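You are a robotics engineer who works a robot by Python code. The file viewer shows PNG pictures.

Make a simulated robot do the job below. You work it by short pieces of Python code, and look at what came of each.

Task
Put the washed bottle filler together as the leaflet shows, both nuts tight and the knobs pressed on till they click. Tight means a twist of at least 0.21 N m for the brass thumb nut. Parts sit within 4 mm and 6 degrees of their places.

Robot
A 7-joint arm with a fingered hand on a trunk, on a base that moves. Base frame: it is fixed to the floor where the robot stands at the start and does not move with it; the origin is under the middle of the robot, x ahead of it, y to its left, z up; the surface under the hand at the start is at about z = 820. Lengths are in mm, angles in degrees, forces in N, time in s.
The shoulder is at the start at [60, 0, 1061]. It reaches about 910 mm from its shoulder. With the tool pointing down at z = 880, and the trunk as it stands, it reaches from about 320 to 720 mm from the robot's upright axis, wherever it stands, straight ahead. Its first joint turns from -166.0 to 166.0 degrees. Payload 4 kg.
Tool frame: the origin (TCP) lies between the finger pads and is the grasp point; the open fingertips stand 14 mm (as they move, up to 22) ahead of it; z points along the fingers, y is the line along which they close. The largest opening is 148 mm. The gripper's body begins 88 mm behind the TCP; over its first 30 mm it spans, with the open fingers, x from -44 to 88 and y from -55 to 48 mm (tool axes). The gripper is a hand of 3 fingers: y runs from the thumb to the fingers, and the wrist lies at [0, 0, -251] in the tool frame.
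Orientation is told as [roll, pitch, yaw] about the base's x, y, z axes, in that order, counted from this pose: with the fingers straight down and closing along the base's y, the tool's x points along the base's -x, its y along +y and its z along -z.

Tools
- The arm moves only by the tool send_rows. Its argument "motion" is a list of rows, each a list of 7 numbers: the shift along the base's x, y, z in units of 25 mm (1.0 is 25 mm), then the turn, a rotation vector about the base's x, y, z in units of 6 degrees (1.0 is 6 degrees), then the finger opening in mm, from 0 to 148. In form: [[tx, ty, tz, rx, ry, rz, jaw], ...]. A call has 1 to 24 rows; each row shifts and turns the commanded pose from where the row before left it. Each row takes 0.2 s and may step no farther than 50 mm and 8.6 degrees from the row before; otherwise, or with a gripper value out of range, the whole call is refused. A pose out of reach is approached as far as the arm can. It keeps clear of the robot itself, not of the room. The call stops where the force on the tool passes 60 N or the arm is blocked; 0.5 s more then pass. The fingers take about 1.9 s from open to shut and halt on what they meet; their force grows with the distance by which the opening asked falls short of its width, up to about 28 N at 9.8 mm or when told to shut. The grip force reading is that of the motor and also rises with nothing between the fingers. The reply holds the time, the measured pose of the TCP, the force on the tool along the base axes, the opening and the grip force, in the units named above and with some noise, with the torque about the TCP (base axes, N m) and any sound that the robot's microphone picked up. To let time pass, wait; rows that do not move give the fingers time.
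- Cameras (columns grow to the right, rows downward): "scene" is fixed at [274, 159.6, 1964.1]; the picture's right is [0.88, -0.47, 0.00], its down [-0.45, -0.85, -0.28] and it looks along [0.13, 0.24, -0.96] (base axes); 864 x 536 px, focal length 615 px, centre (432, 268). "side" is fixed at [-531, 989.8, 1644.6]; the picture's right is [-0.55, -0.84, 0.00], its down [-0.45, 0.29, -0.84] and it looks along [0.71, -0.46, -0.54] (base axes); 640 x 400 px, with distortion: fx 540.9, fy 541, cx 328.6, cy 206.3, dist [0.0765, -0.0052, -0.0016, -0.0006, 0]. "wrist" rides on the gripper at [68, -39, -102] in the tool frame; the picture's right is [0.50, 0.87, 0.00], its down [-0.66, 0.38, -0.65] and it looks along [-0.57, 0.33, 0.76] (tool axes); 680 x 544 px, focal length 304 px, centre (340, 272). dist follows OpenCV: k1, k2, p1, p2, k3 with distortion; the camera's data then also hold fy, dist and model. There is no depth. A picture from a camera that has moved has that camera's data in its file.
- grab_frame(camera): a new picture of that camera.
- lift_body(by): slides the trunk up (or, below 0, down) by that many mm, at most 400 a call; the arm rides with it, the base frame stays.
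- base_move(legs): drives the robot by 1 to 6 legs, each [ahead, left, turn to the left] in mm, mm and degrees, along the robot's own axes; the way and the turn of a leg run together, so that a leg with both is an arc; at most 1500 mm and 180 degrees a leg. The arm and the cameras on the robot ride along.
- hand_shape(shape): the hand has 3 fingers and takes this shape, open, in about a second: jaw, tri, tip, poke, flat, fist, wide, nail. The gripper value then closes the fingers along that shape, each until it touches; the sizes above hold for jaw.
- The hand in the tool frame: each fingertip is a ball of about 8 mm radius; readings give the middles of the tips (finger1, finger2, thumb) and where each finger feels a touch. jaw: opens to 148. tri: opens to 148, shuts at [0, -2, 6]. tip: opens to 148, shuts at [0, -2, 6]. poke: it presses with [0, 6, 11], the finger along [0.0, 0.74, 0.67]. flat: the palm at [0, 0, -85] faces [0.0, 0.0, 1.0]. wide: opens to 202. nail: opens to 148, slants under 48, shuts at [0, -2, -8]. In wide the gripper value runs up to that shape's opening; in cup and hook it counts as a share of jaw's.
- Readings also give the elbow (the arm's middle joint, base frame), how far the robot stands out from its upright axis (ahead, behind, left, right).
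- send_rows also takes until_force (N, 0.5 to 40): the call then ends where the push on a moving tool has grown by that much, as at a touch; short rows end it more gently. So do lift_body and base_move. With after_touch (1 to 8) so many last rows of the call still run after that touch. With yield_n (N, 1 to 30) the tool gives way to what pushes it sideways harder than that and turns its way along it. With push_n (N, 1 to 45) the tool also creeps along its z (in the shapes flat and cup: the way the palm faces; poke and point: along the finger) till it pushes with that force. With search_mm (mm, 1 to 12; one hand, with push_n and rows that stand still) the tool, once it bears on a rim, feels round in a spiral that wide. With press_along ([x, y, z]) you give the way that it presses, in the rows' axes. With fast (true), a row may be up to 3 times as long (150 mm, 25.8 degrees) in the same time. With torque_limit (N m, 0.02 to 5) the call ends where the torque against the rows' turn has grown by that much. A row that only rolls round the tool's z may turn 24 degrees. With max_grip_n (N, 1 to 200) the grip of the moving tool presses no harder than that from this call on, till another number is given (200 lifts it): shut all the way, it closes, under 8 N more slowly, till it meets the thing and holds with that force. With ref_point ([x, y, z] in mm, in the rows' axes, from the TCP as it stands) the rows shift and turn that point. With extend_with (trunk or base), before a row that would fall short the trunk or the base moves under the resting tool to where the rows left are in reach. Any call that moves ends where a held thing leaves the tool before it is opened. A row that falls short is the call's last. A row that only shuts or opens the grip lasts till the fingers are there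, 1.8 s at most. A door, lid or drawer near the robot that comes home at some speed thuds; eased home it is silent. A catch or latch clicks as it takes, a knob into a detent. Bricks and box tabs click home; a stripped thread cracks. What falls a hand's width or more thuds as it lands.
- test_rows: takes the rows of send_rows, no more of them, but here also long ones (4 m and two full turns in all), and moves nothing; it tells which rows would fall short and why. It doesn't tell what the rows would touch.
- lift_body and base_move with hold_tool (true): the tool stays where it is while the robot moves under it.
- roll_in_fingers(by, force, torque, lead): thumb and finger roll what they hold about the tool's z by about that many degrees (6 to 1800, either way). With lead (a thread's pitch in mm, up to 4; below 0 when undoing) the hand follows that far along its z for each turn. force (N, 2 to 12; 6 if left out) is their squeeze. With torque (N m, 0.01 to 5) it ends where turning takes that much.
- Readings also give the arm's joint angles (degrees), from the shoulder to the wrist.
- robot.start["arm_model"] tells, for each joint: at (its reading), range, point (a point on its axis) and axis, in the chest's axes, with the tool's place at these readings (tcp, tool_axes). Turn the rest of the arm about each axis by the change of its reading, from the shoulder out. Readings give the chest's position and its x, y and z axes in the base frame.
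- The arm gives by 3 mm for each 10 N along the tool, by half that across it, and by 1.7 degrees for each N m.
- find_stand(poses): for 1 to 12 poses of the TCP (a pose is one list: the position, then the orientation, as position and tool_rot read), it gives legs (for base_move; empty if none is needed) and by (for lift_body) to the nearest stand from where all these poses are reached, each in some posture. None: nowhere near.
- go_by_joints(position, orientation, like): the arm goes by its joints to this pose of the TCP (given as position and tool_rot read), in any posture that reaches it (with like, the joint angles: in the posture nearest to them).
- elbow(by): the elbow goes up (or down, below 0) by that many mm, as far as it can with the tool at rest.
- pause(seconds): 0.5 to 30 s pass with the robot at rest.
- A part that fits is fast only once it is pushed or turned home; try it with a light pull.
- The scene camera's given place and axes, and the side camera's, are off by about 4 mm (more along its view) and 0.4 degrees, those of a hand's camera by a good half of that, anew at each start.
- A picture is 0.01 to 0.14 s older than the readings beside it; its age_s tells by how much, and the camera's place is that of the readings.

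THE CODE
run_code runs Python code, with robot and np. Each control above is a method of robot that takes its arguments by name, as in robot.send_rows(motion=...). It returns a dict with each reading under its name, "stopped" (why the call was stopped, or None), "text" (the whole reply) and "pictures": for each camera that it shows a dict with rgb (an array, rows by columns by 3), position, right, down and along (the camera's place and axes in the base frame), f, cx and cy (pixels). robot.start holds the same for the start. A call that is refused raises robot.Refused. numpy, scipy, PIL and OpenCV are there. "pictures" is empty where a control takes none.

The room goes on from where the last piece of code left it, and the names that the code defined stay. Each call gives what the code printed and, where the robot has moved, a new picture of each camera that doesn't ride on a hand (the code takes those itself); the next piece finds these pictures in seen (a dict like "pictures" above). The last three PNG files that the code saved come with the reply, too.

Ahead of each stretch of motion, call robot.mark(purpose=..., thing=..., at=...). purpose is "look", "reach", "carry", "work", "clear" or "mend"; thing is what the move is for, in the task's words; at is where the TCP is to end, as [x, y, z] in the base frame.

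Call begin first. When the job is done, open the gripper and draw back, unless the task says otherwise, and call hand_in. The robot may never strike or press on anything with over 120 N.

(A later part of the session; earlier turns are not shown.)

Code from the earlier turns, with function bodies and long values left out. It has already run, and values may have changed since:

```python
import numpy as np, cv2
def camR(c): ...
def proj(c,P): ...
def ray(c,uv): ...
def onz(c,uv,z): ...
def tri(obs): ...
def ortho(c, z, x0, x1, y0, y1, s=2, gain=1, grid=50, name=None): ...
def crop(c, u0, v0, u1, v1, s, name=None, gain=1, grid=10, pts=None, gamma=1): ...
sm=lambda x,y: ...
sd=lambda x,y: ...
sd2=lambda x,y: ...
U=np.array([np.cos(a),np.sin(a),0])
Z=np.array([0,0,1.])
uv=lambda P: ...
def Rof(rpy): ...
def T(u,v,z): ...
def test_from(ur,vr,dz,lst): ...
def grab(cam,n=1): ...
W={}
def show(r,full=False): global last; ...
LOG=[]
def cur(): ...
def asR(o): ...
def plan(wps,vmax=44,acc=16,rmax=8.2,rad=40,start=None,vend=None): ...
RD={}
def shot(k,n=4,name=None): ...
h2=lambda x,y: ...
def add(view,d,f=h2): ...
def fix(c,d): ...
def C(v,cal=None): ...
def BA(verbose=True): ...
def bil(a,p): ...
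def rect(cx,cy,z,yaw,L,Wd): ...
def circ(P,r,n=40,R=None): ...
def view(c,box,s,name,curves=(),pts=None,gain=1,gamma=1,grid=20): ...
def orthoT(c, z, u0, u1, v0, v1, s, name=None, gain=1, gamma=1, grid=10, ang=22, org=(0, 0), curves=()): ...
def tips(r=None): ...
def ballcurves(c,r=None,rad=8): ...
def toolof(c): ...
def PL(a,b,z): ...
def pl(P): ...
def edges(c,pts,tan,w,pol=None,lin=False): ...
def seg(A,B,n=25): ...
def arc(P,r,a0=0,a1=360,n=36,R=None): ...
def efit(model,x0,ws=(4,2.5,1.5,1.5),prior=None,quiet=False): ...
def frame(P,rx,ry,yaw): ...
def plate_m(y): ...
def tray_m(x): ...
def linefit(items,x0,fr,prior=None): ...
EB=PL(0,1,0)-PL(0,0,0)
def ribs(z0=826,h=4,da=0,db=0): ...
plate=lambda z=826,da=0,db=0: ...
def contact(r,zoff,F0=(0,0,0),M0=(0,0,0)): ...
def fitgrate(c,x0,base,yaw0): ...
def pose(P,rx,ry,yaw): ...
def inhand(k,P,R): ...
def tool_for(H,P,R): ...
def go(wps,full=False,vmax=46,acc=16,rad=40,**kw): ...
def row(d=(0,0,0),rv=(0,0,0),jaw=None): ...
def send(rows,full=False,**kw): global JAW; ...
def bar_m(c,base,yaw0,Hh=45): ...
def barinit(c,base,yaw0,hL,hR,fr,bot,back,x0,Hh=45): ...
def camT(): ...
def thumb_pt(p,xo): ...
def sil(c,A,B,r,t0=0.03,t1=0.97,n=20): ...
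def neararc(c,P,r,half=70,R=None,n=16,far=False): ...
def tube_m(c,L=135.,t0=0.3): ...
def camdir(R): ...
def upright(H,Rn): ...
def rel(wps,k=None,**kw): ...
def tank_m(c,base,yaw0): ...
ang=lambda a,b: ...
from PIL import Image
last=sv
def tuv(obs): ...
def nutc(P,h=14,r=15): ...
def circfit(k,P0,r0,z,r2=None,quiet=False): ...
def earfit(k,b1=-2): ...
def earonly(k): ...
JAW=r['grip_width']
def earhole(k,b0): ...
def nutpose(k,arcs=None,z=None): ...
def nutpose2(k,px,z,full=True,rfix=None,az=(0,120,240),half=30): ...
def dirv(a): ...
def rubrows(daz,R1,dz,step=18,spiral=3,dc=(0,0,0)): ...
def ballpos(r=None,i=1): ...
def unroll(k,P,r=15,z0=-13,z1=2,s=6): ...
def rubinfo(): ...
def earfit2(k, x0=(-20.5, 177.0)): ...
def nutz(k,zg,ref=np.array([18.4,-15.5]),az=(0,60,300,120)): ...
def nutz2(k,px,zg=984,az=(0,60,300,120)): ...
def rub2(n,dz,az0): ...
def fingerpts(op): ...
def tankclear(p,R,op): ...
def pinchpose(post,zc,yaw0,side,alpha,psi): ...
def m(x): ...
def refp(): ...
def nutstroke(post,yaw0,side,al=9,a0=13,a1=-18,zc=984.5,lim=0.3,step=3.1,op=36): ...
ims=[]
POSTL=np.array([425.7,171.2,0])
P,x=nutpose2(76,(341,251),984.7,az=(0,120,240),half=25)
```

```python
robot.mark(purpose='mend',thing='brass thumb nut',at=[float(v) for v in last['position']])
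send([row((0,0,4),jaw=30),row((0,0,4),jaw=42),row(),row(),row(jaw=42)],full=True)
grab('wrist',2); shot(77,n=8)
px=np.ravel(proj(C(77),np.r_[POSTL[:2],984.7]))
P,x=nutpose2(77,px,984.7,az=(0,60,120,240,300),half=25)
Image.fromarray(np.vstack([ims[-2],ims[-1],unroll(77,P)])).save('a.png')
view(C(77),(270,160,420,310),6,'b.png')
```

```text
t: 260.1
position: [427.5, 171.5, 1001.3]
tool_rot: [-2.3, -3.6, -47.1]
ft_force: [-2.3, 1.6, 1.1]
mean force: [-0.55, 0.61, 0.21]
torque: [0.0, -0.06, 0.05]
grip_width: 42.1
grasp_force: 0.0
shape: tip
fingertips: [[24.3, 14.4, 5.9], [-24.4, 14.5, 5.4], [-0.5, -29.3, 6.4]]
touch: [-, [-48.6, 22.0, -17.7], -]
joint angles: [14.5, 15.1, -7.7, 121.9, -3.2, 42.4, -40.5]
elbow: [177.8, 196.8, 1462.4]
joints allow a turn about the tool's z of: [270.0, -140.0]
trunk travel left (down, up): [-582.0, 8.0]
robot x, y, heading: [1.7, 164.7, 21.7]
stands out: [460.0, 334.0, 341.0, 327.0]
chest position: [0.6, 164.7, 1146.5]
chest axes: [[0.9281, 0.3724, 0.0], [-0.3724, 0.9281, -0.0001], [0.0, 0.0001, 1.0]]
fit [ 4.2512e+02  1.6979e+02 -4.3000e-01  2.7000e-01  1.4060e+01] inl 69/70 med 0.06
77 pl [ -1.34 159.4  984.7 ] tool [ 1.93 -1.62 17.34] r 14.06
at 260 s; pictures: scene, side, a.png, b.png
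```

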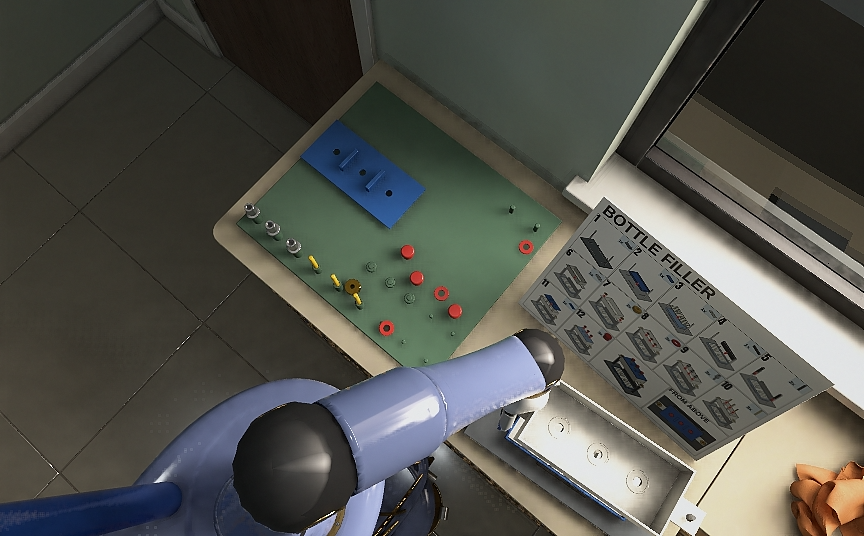

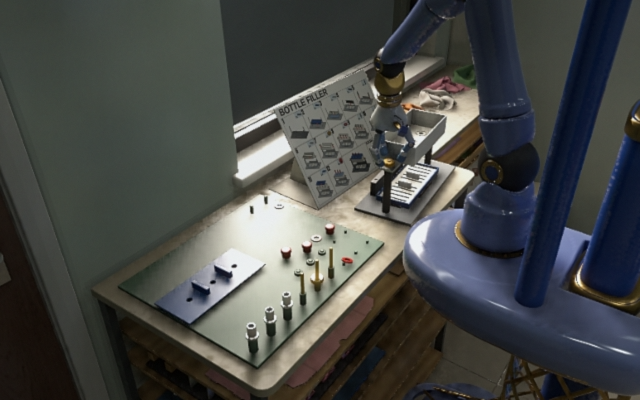

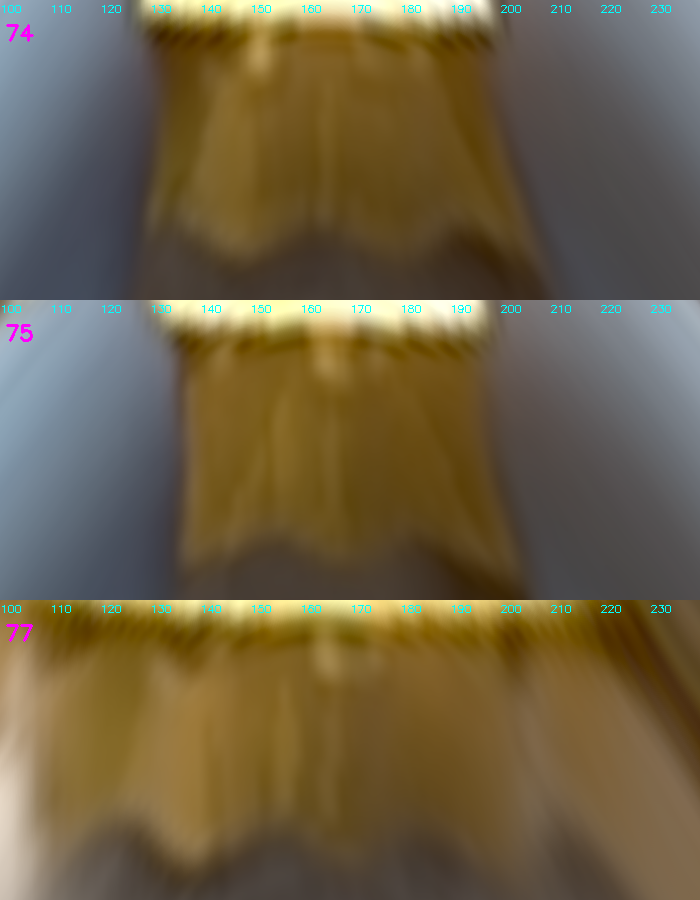

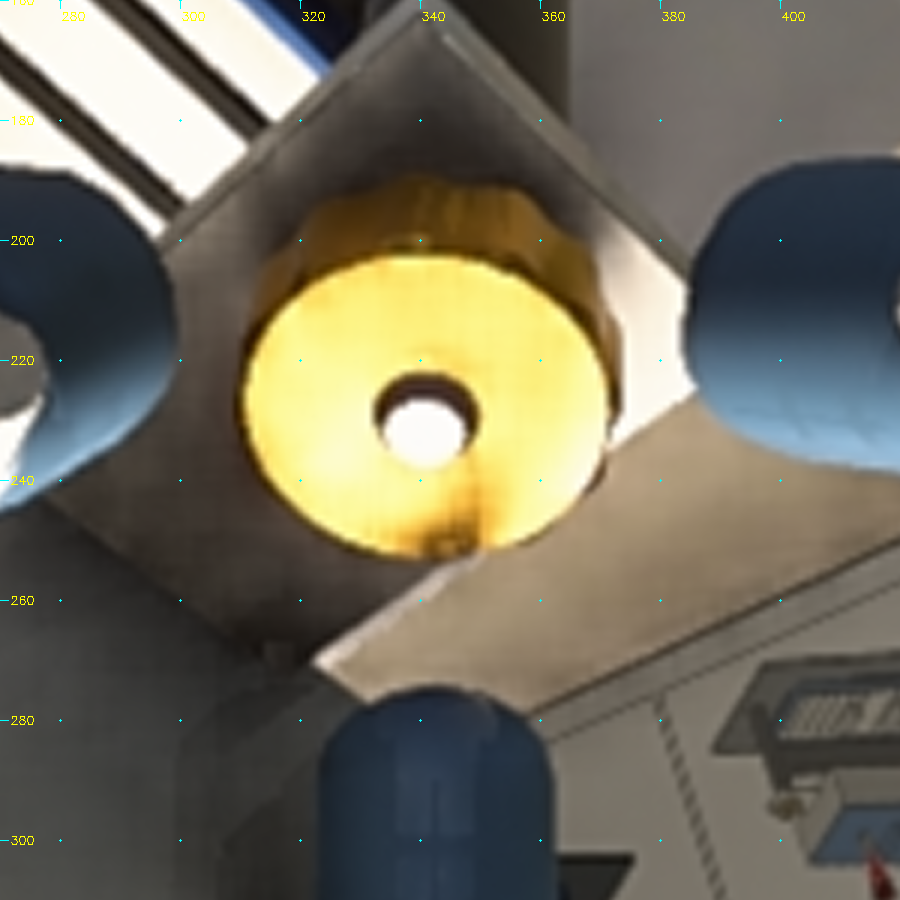

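```python
robot.mark(purpose='work',thing='brass thumb nut',at=[425.6,171.2,990.5])
POSTL=np.array([425.4,170.9,0])
pS,RS=pinchpose(POSTL,985.6,-33,1,4.5,9)
go([(pS+Z*9,RS,38),(pS,RS,38)],vmax=6,acc=4,rad=4)
shot(78,n=4); P,x=nutpose2(78,(341,250),984.7,az=(0,120,240),half=25)
send([row(jaw=12)])
ok=all(t is not None and t[2]<8 for t in last['touch']); print(ok)
if ok:
    send([row(rv=(0,0,-2.9))]*8+[row(),row()],torque_limit=0.38,ref_point=refp()); print(last['fingertips'])
    shot(79,n=6); P,x=nutpose2(79,(341,251),984.7,az=(0,120,240),half=25)
    Image.fromarray(np.vstack([ims[-1],unroll(79,P)])).save('a.png')
```

```text
t 262.1 stop None pos [428.3, 170.3, 990.0] uv [460.9  -2.5 990. ] rot [-2.1, -3.8, -24.1] F [0.1, -0.3, -0.2] M [0.02, 0.0, -0.02] w 37.9 g 0.0
    {"joints allow a turn about the tool's z of": [300.0, -160.0]}
fit [ 4.2630e+02  1.7044e+02  1.9000e-01 -2.4000e-01  1.4050e+01] inl 42/42 med 0.08
78 pl [  0.   159.44 984.7 ] tool [0.38 0.1  5.31] r 14.05
t 263.7 stop None pos [427.3, 171.3, 989.2] uv [460.4  -1.2 989.2] rot [-2.1, -3.6, -24.1] F [-1.3, -0.6, 0.3] M [0.05, 0.0, -0.05] w 26.6 g 19.8
    {'mean force': [-0.57, 0.23, 0.2], 'touch': [[12.1, 6.9, 4.8], [-11.4, 7.0, 5.1], [-0.2, -13.5, 4.6]], "joints allow a turn about the tool's z of": [300.0, -160.0]}
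True
t 266.8 stop stopped in row 9: the torque grew by the amount asked; the commanded pose is now the measured one pos [427.3, 170.6, 987.0] uv [460.1  -1.9 987. ] rot [-1.9, -3.5, -46.3] F [-0.9, -0.5, 0.6] M [0.03, 0.07, 0.41] w 27.2 g 28.6
    {'touch': [[13.9, 6.9, 5.1], [-12.3, 6.4, 4.1], [1.2, -14.7, 3.6]], "joints allow a turn about the tool's z of": [270.0, -190.0], 'stopped in row 9': 'the torque grew by the amount asked; the commanded pose is now the measured one'}
[[19.1, 8.3, 4.4], [-14.5, 10.0, 4.7], [0.0, -19.2, 4.8]]
fit [ 4.2678e+02  1.7079e+02 -5.0000e-01 -3.2000e-01  1.4050e+01] inl 42/42 med 0.07
79 pl [5.9000e-01 1.5953e+02 9.8470e+02] tool [ 0.84 -0.22  3.79] r 14.05
at 267 s; pictures: scene, side, a.png
```

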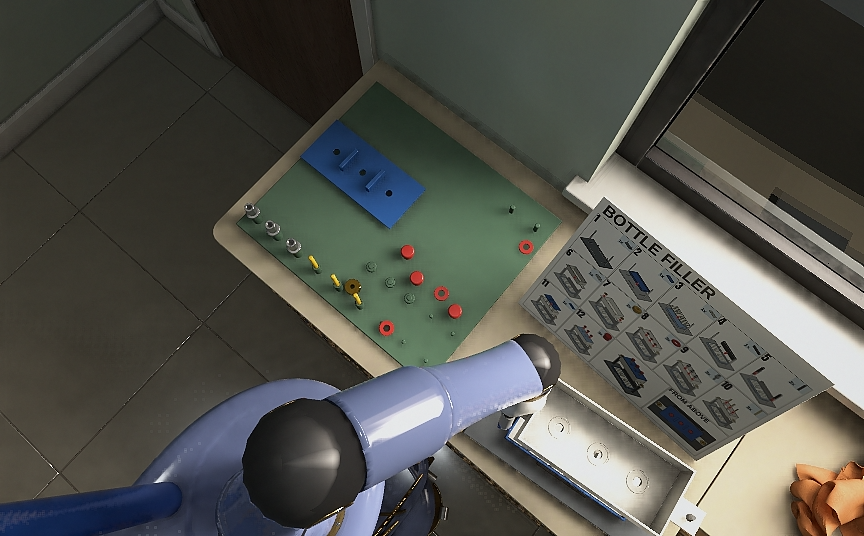

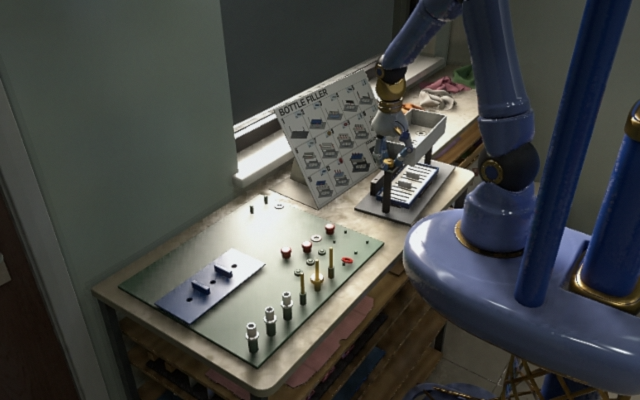

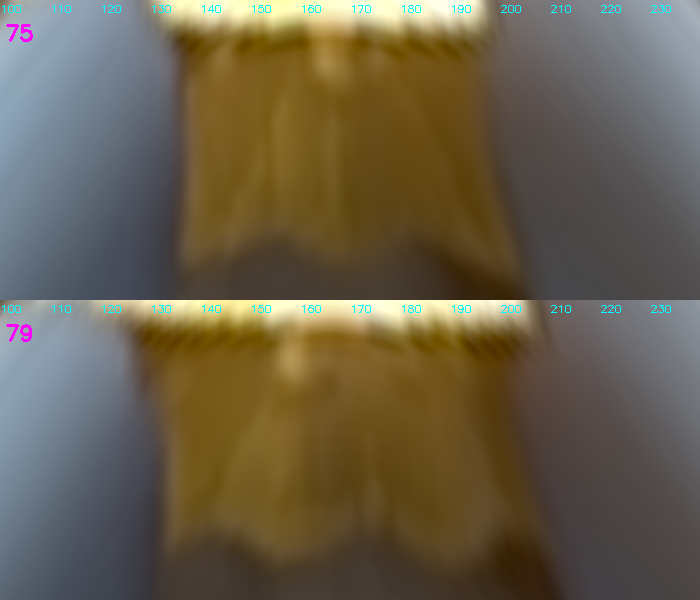

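```python
robot.mark(purpose='clear',thing='brass thumb nut',at=[426.0,171.0,1030.0])
send([row(rv=(0,0,4),jaw=20),row(rv=(0,0,4),jaw=28),row(jaw=38)])
N2=T(443.4,343.5,839.5)
robot.mark(purpose='reach',thing='brass thumb nut',at=[float(N2[0]),float(N2[1]),844.5])
p0=np.array(last['position']); R0=Rof([-1.5,-2.5,-35])
go([(p0+Z*38+EB*4,R0,38),(T(452,200,1010),20,40),(T(443.4,343.5,965),55,40),(T(443.4,343.5,930),55,40)],rad=30,full=True)
shot(80,n=6,name='a.png')
```

```text
t 268.4 stop None pos [427.2, 170.9, 987.5] uv [460.1  -1.6 987.5] rot [-2.0, -3.5, -39.0] F [-0.4, 0.5, -0.2] M [0.0, 0.01, 0.0] w 37.1 g 0.1
    {"joints allow a turn about the tool's z of": [280.0, -180.0]}
t: 272.1
position: [282.6, 484.3, 930.0]
tool_rot: [0.5, -0.3, 55.0]
ft_force: [0.8, 0.7, -0.5]
torque: [0.04, -0.02, 0.02]
grip_width: 38.9
grasp_force: 0.1
shape: tip
fingertips: [[24.2, 13.7, 5.7], [-24.0, 14.1, 5.6], [-0.8, -28.1, 6.9]]
joint angles: [-11.4, 26.1, 22.2, 124.1, -17.3, 32.4, -76.9]
elbow: [198.6, 294.6, 1435.0]
joints allow a turn about the tool's z of: [320.0, -140.0]
trunk travel left (down, up): [-583.0, 7.0]
robot x, y, heading: [1.7, 164.7, 21.7]
stands out: [438.0, 334.0, 341.0, 327.0]
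chest position: [0.8, 163.0, 1147.0]
chest axes: [[0.9281, 0.3723, 0.0], [-0.3723, 0.9281, 0.0], [0.0, 0.0, 1.0]]
at 272 s; pictures: scene, side, a.png
```

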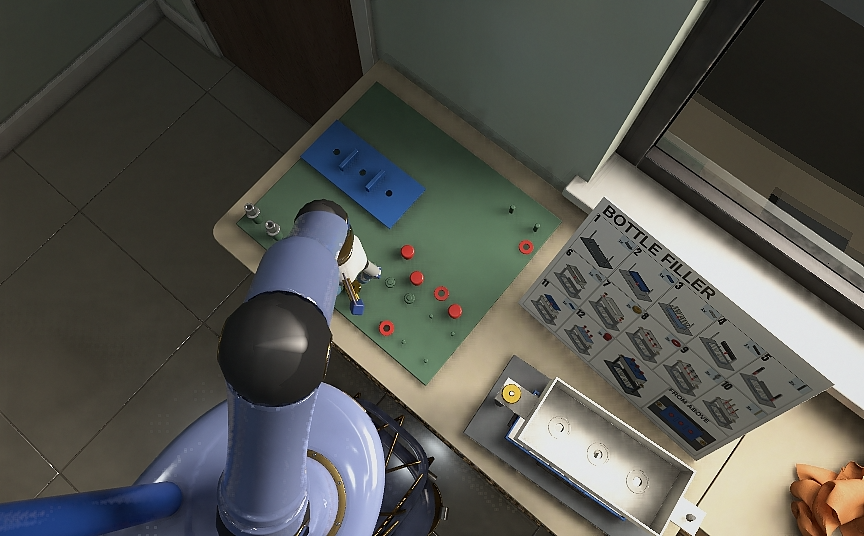

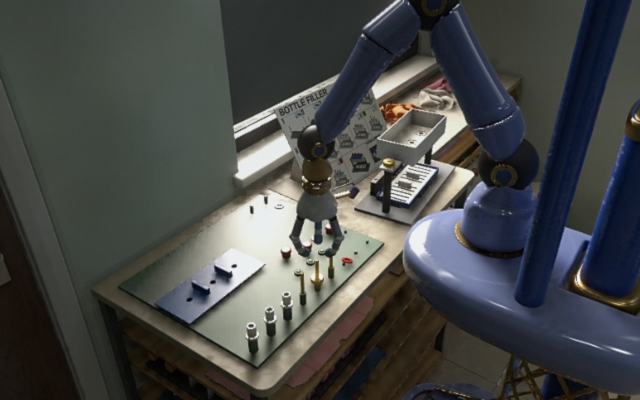

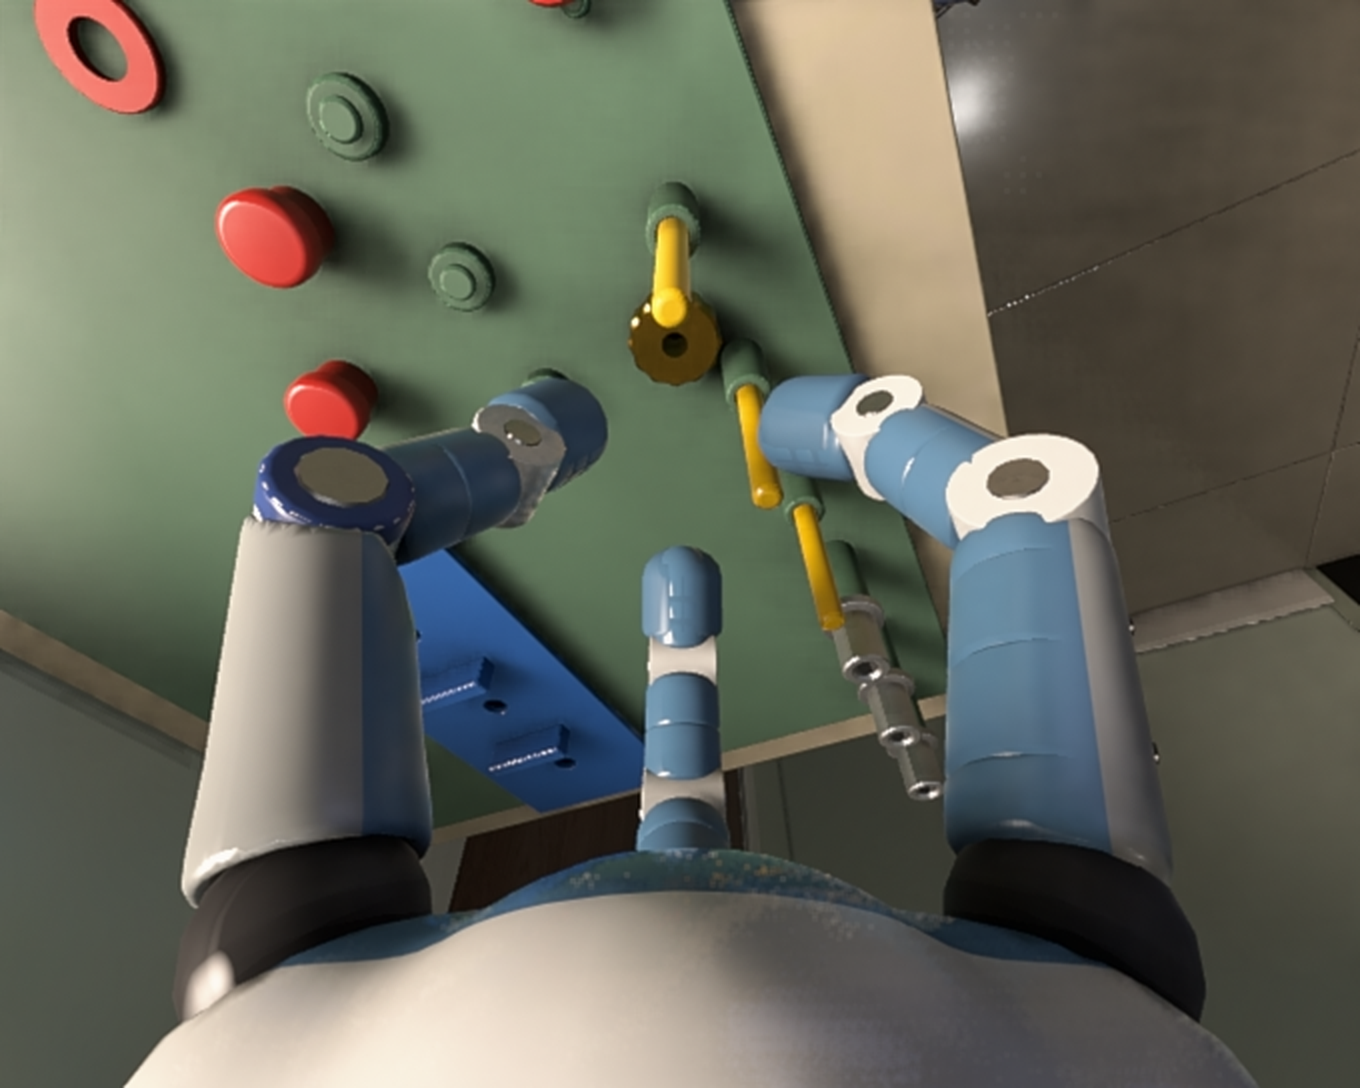

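```python
c=C(80)
Ph,rh=circfit(80,onz(c,h2(674.5,344.5),840.5),4.1,840.5); print(uv(Ph),rh)
print('rod tops',uv(onz(c,h2(669,306),908.5)),uv(onz(c,h2(766,495),908.5)))
R=Rof([0,0,55]); tgt=Ph-R@np.array([-0.7,0.55,0]); tgt[2]=844.6
rel([(tgt+Z*40,55,40),(tgt,55,40)],80,vmax=22,acc=8)
shot(81,n=4)
P,x=nutpose2(81,(341.5,251),840.5,az=(0,120,240),half=28)
view(C(81),(270,170,420,310),6,'b.png',gamma=0.7)
```

```text
fit [283.55 486.05   4.18] inl 36/36 med 0.07
[445.  344.4 840.5] 4.178583785485677
rod tops [428.6 311.2 908.5] [428.9 364.2 908.5]
t 274.1 stop None pos [283.8, 481.6, 845.2] uv [443.5 340.2 845.2] rot [-1.4, -1.8, 20.2] F [0.0, -1.3, 1.3] M [-0.04, 0.0, 0.13] w 38.7 g 0.0
    {'touch': [[20.2, 18.4, 5.1], None, [6.6, -30.2, -1.2]], "joints allow a turn about the tool's z of": [290.0, -180.0]}
fit [282.54 484.41   5.94  -6.    13.79] inl 26/42 med 0.26
81 pl [ 14.45 504.45 840.5 ] tool [0.01 1.89 4.54] r 13.79
at 274 s; pictures: scene, side, b.png
```

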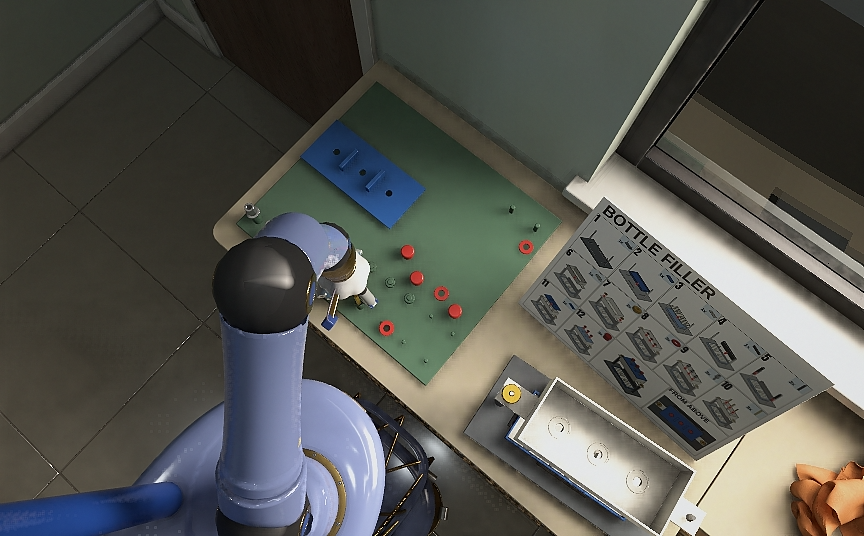

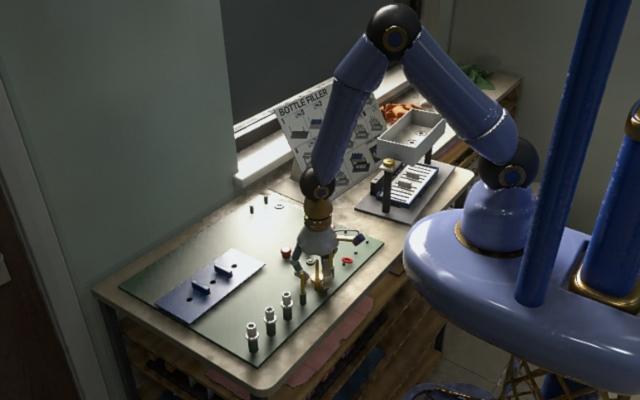

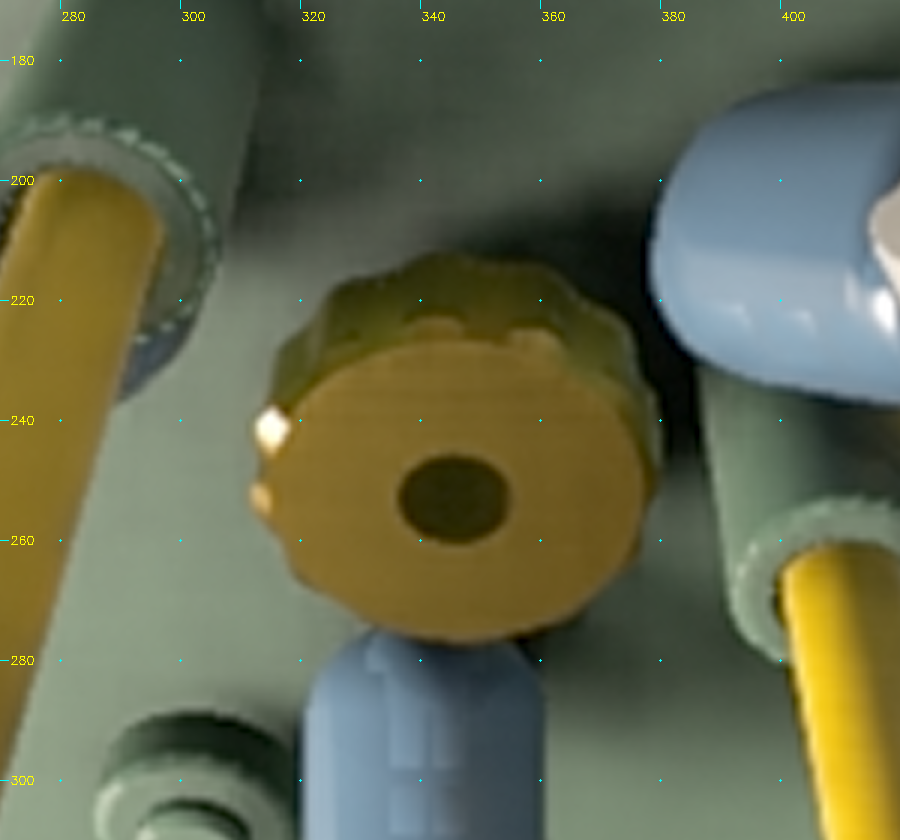

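```python
print(last['text'])
p,Rt=toolof(W[80]); print('pic80 yaw',np.degrees(np.arctan2(Rt[1,1],Rt[0,1]))-90, p)
sv=last; svJ=JAW; _go=go
last=LOG[-2] if isinstance(LOG[-2],dict) else None
print(last['position'],last['tool_rot'])
def go(wps,**kw):
    rows=plan(wps,kw.get('vmax',46),kw.get('acc',16),40)
    print(np.round(np.array(rows),2))
rel([(tgt+Z*40,55,40),(tgt,55,40)],80,vmax=22,acc=8)
go=_go; last=sv; JAW=svJ
shot(81,n=4,name='a.png')
```

```text
t: 274.1
position: [283.8, 481.6, 845.2]
tool_rot: [-1.4, -1.8, 20.2]
ft_force: [0.0, -1.3, 1.3]
torque: [-0.04, 0.0, 0.13]
grip_width: 38.7
grasp_force: 0.0
shape: tip
fingertips: [[24.8, 12.8, 6.0], [-24.0, 14.1, 5.6], [-0.8, -28.1, 6.9]]
touch: [[20.2, 18.4, 5.1], -, [6.6, -30.2, -1.2]]
joint angles: [-27.7, 37.8, 5.0, 124.1, -17.1, 18.2, -40.4]
elbow: [205.4, 366.2, 1391.9]
joints allow a turn about the tool's z of: [290.0, -180.0]
trunk travel left (down, up): [-583.0, 7.0]
robot x, y, heading: [1.7, 164.7, 21.7]
stands out: [444.0, 334.0, 341.0, 327.0]
chest position: [0.8, 162.9, 1147.0]
chest axes: [[0.9282, 0.3722, 0.0], [-0.3722, 0.9282, 0.0001], [0.0, -0.0001, 1.0]]
pic80 yaw 54.985341666265555 [280.98307639 485.00679522 930.64215576]
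Traceback (most recent call last):
  File "code130", line 5, in <module>
    print(last['position'],last['tool_rot'])
          ~~~~^^^^^^^^^^^^
TypeError: 'NoneType' object is not subscriptable
at 274 s; pictures: none, as the robot has not moved
```

```python
last=sv; JAW=svJ
print(type(LOG[-1]), len(LOG)); print(LOG[-2])
last=RD[80]; print(last['position'],last['tool_rot'])
def _dbg(wps,**kw):
    print([(np.round(w[0],1),np.round(w[1],3)) for w in wps])
    rows=plan(wps,kw.get('vmax',46),kw.get('acc',16),40)
    print(np.round(np.array(rows),2))
go=_dbg
try: rel([(tgt+Z*40,55,40),(tgt,55,40)],80,vmax=22,acc=8)
finally: go=_go; last=sv; JAW=svJ
shot(81,n=4,name='a.png')
```

```text
<class 'str'> 115
t: 272.1
position: [282.6, 484.3, 930.0]
tool_rot: [0.5, -0.3, 55.0]
ft_force: [0.8, 0.7, -0.5]
torque: [0.04, -0.02, 0.02]
grip_width: 38.9
grasp_force: 0.1
shape: tip
fingertips: [[24.2, 13.7, 5.7], [-24.0, 14.1, 5.6], [-0.8, -28.1, 6.9]]
joint angles: [-11.4, 26.1, 22.2, 124.1, -17.3, 32.4, -76.9]
elbow: [198.6, 294.6, 1435.0]
joints allow a turn about the tool's z of: [320.0, -140.0]
trunk travel left (down, up): [-583.0, 7.0]
robot x, y, heading: [1.7, 164.7, 21.7]
stands out: [438.0, 334.0, 341.0, 327.0]
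chest position: [0.8, 163.0, 1147.0]
chest axes: [[0.9281, 0.3723, 0.0], [-0.3723, 0.9281, 0.0], [0.0, 0.0, 1.0]]
[282.6, 484.3, 930.0] [0.5, -0.3, 55.0]
[(array([284.7, 484.6, 884. ]), array([[-0.962,  0.262,  0.079],
       [ 0.259,  0.965, -0.044],
       [-0.088, -0.022, -0.996]])), (array([284.7, 484.6, 844. ]), array([[-0.962,  0.262,  0.079],
       [ 0.259,  0.965, -0.044],
       [-0.088, -0.022, -0.996]]))]
[[ 1.00e-02  0.00e+00 -1.90e-01 -0.00e+00 -4.00e-02 -5.90e-01  4.00e+01]
 [ 2.00e-02  0.00e+00 -4.50e-01 -1.00e-02 -1.10e-01 -1.43e+00  4.00e+01]
 [ 3.00e-02  0.00e+00 -7.20e-01 -1.00e-02 -1.60e-01 -2.13e+00  4.00e+01]
 [ 2.00e-02  0.00e+00 -7.30e-01 -1.00e-02 -1.00e-01 -1.36e+00  4.00e+01]
 [ 0.00e+00  0.00e+00 -7.20e-01 -0.00e+00 -3.00e-02 -3.40e-01  4.00e+01]
 [ 0.00e+00  0.00e+00 -4.50e-01  0.00e+00  0.00e+00  0.00e+00  4.00e+01]
 [ 0.00e+00  0.00e+00 -1.90e-01  0.00e+00  0.00e+00  0.00e+00  4.00e+01]]
at 274 s; pictures: a.png
```

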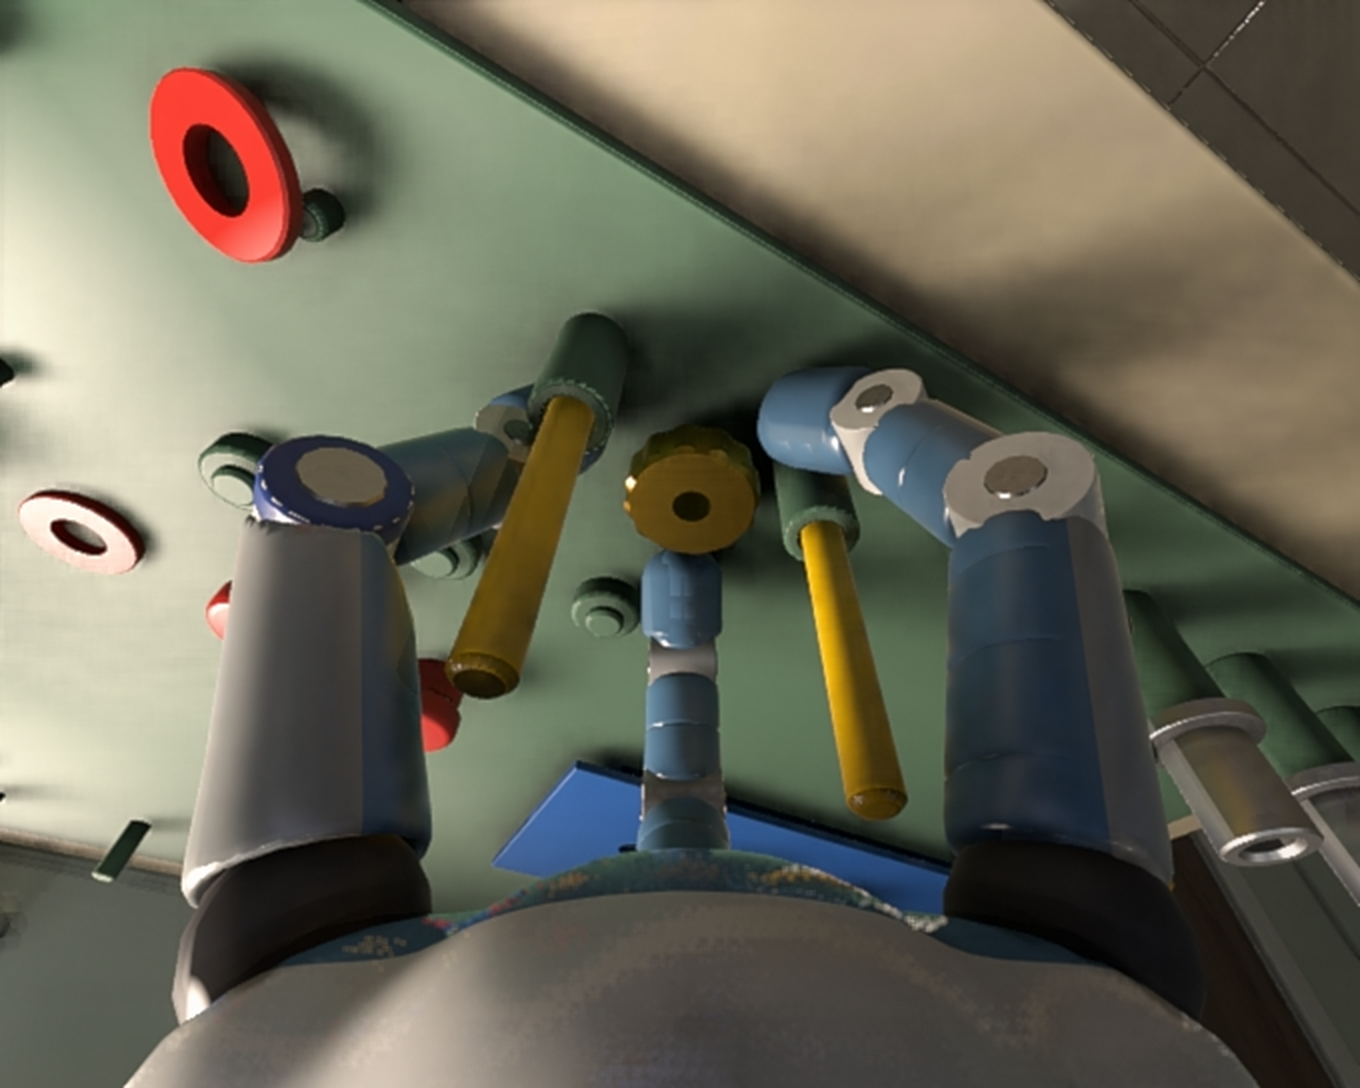

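```python
R0=np.diag([-1.,1,-1])
print(np.round(Rof([0,0,0]),3)); p,Rt=toolof(W[81]); print(np.round(Rt@cur()[1].T,3))
import types
used=set()
for n,f in list(globals().items()):
    if isinstance(f,types.FunctionType): used|=set(f.__code__.co_names)
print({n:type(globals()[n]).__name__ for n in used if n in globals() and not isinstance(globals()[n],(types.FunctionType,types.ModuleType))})
Ph,rh=circfit(81,onz(C(81),(345.7,253),840.5),4.1,840.5); print(uv(Ph),rh)
tgt=Ph-Rof([0,0,55])@np.array([-0.7,0.55,0]); tgt[2]=844.8
robot.mark(purpose='mend',thing='brass thumb nut',at=[float(v) for v in tgt])
assert abs(np.trace(Rt@cur()[1].T)-3)<0.01
rel([(tgt,55,40)],81,vmax=6,acc=4)
shot(82,n=4)
P,x=nutpose2(82,(341.5,251),840.5,az=(0,120,240),half=28)
view(C(82),(270,170,420,310),6,'b.png',gamma=0.7)
```

```text
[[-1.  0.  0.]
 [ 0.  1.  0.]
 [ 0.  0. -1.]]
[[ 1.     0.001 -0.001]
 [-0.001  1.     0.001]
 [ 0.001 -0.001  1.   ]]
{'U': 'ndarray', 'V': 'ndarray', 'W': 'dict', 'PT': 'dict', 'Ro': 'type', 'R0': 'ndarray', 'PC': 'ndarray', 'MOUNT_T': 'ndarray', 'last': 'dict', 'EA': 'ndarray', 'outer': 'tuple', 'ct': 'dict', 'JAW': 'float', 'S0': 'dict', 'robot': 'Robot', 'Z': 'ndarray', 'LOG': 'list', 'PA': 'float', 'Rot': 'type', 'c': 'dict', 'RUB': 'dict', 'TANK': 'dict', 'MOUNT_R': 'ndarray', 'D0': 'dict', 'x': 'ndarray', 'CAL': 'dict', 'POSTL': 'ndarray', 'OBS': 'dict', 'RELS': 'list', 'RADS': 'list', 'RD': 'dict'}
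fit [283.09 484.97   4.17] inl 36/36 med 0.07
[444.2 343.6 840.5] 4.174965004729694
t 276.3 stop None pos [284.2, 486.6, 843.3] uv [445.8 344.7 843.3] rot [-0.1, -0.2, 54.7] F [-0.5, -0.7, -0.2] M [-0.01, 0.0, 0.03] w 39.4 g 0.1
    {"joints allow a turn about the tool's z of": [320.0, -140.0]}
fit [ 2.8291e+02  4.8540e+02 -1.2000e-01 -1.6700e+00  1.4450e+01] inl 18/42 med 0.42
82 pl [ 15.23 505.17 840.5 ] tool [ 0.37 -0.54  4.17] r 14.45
at 276 s; pictures: scene, side, b.png
```

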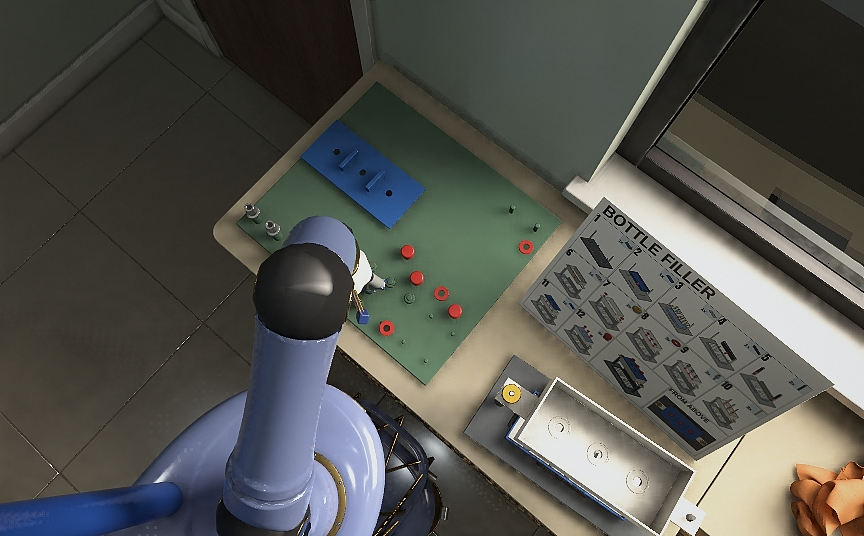

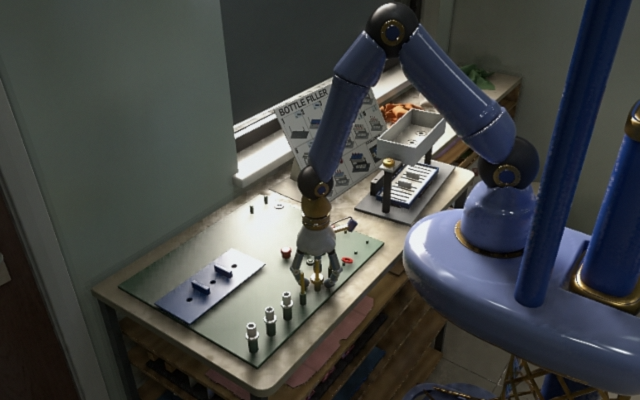

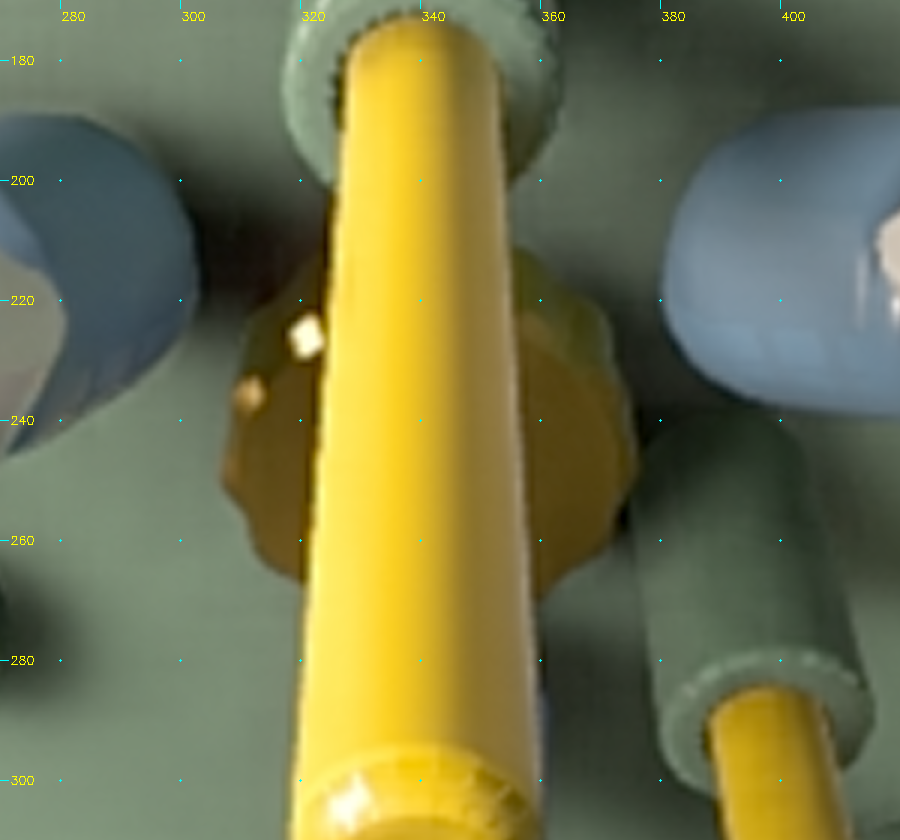

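```python
send([row(jaw=21)]); print(last['fingertips'])
assert all(t is not None for t in last['touch'])
PR=PL(-0.2,-160,988.6)
robot.mark(purpose='carry',thing='brass thumb nut',at=[float(PR[0]),float(PR[1]),995.0])
hov=PR-camdir(Rof([0,0,27]))*4; hov[2]=1029
p0=np.array(last['position'])
go([(p0+Z*22+U*4,55,21),(p0+Z*110+U*6,55,21),(T(470,130,1060),42,21),(hov+Z*32,27,21),(hov,27,21)],rad=30,full=True)
shot(83,n=8,name='a.png')
view(C(83),(280,160,410,300),7,'b.png',curves=[circ(PR,3),circ(PR-20.5*Z,4)],gamma=0.9)
```

```text
t 277.6 stop None pos [284.4, 486.7, 842.9] uv [446.  344.7 842.9] rot [-0.1, -0.1, 54.6] F [0.1, 0.0, 0.3] M [0.01, -0.03, -0.01] w 27.7 g 18.7
    {'mean force': [0.11, -0.15, 0.43], 'touch': [[12.8, 6.0, 5.2], [-12.1, 8.2, 4.5], [-0.9, -15.2, 4.2]], "joints allow a turn about the tool's z of": [320.0, -140.0]}
[[16.8, 9.4, 5.3], [-17.3, 9.9, 5.1], [0.6, -20.5, 6.2]]
t: 282.3
position: [571.6, -111.6, 1028.1]
tool_rot: [-0.1, -0.3, 27.3]
ft_force: [0.0, 0.6, -0.2]
torque: [0.0, -0.01, 0.0]
grip_width: 27.6
grasp_force: 19.0
shape: tip
fingertips: [[16.6, 10.0, 5.9], [-17.1, 8.9, 4.6], [0.6, -20.5, 6.2]]
touch: [[12.1, 7.5, 4.6], [-14.2, 7.2, 4.7], [-0.6, -16.1, 4.8]]
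joint angles: [54.3, 48.6, 4.7, 59.1, -3.5, 72.2, -145.6]
elbow: [291.6, 41.2, 1342.4]
joints allow a turn about the tool's z of: [340.0, -30.0]
trunk travel left (down, up): [-583.0, 7.0]
robot x, y, heading: [1.7, 164.7, 21.7]
stands out: [484.0, 334.0, 341.0, 536.0]
chest position: [1.0, 162.9, 1147.0]
chest axes: [[0.9281, 0.3723, -0.0001], [-0.3723, 0.9281, 0.0002], [0.0002, -0.0001, 1.0]]
at 282 s; pictures: scene, side, a.png, b.png
```

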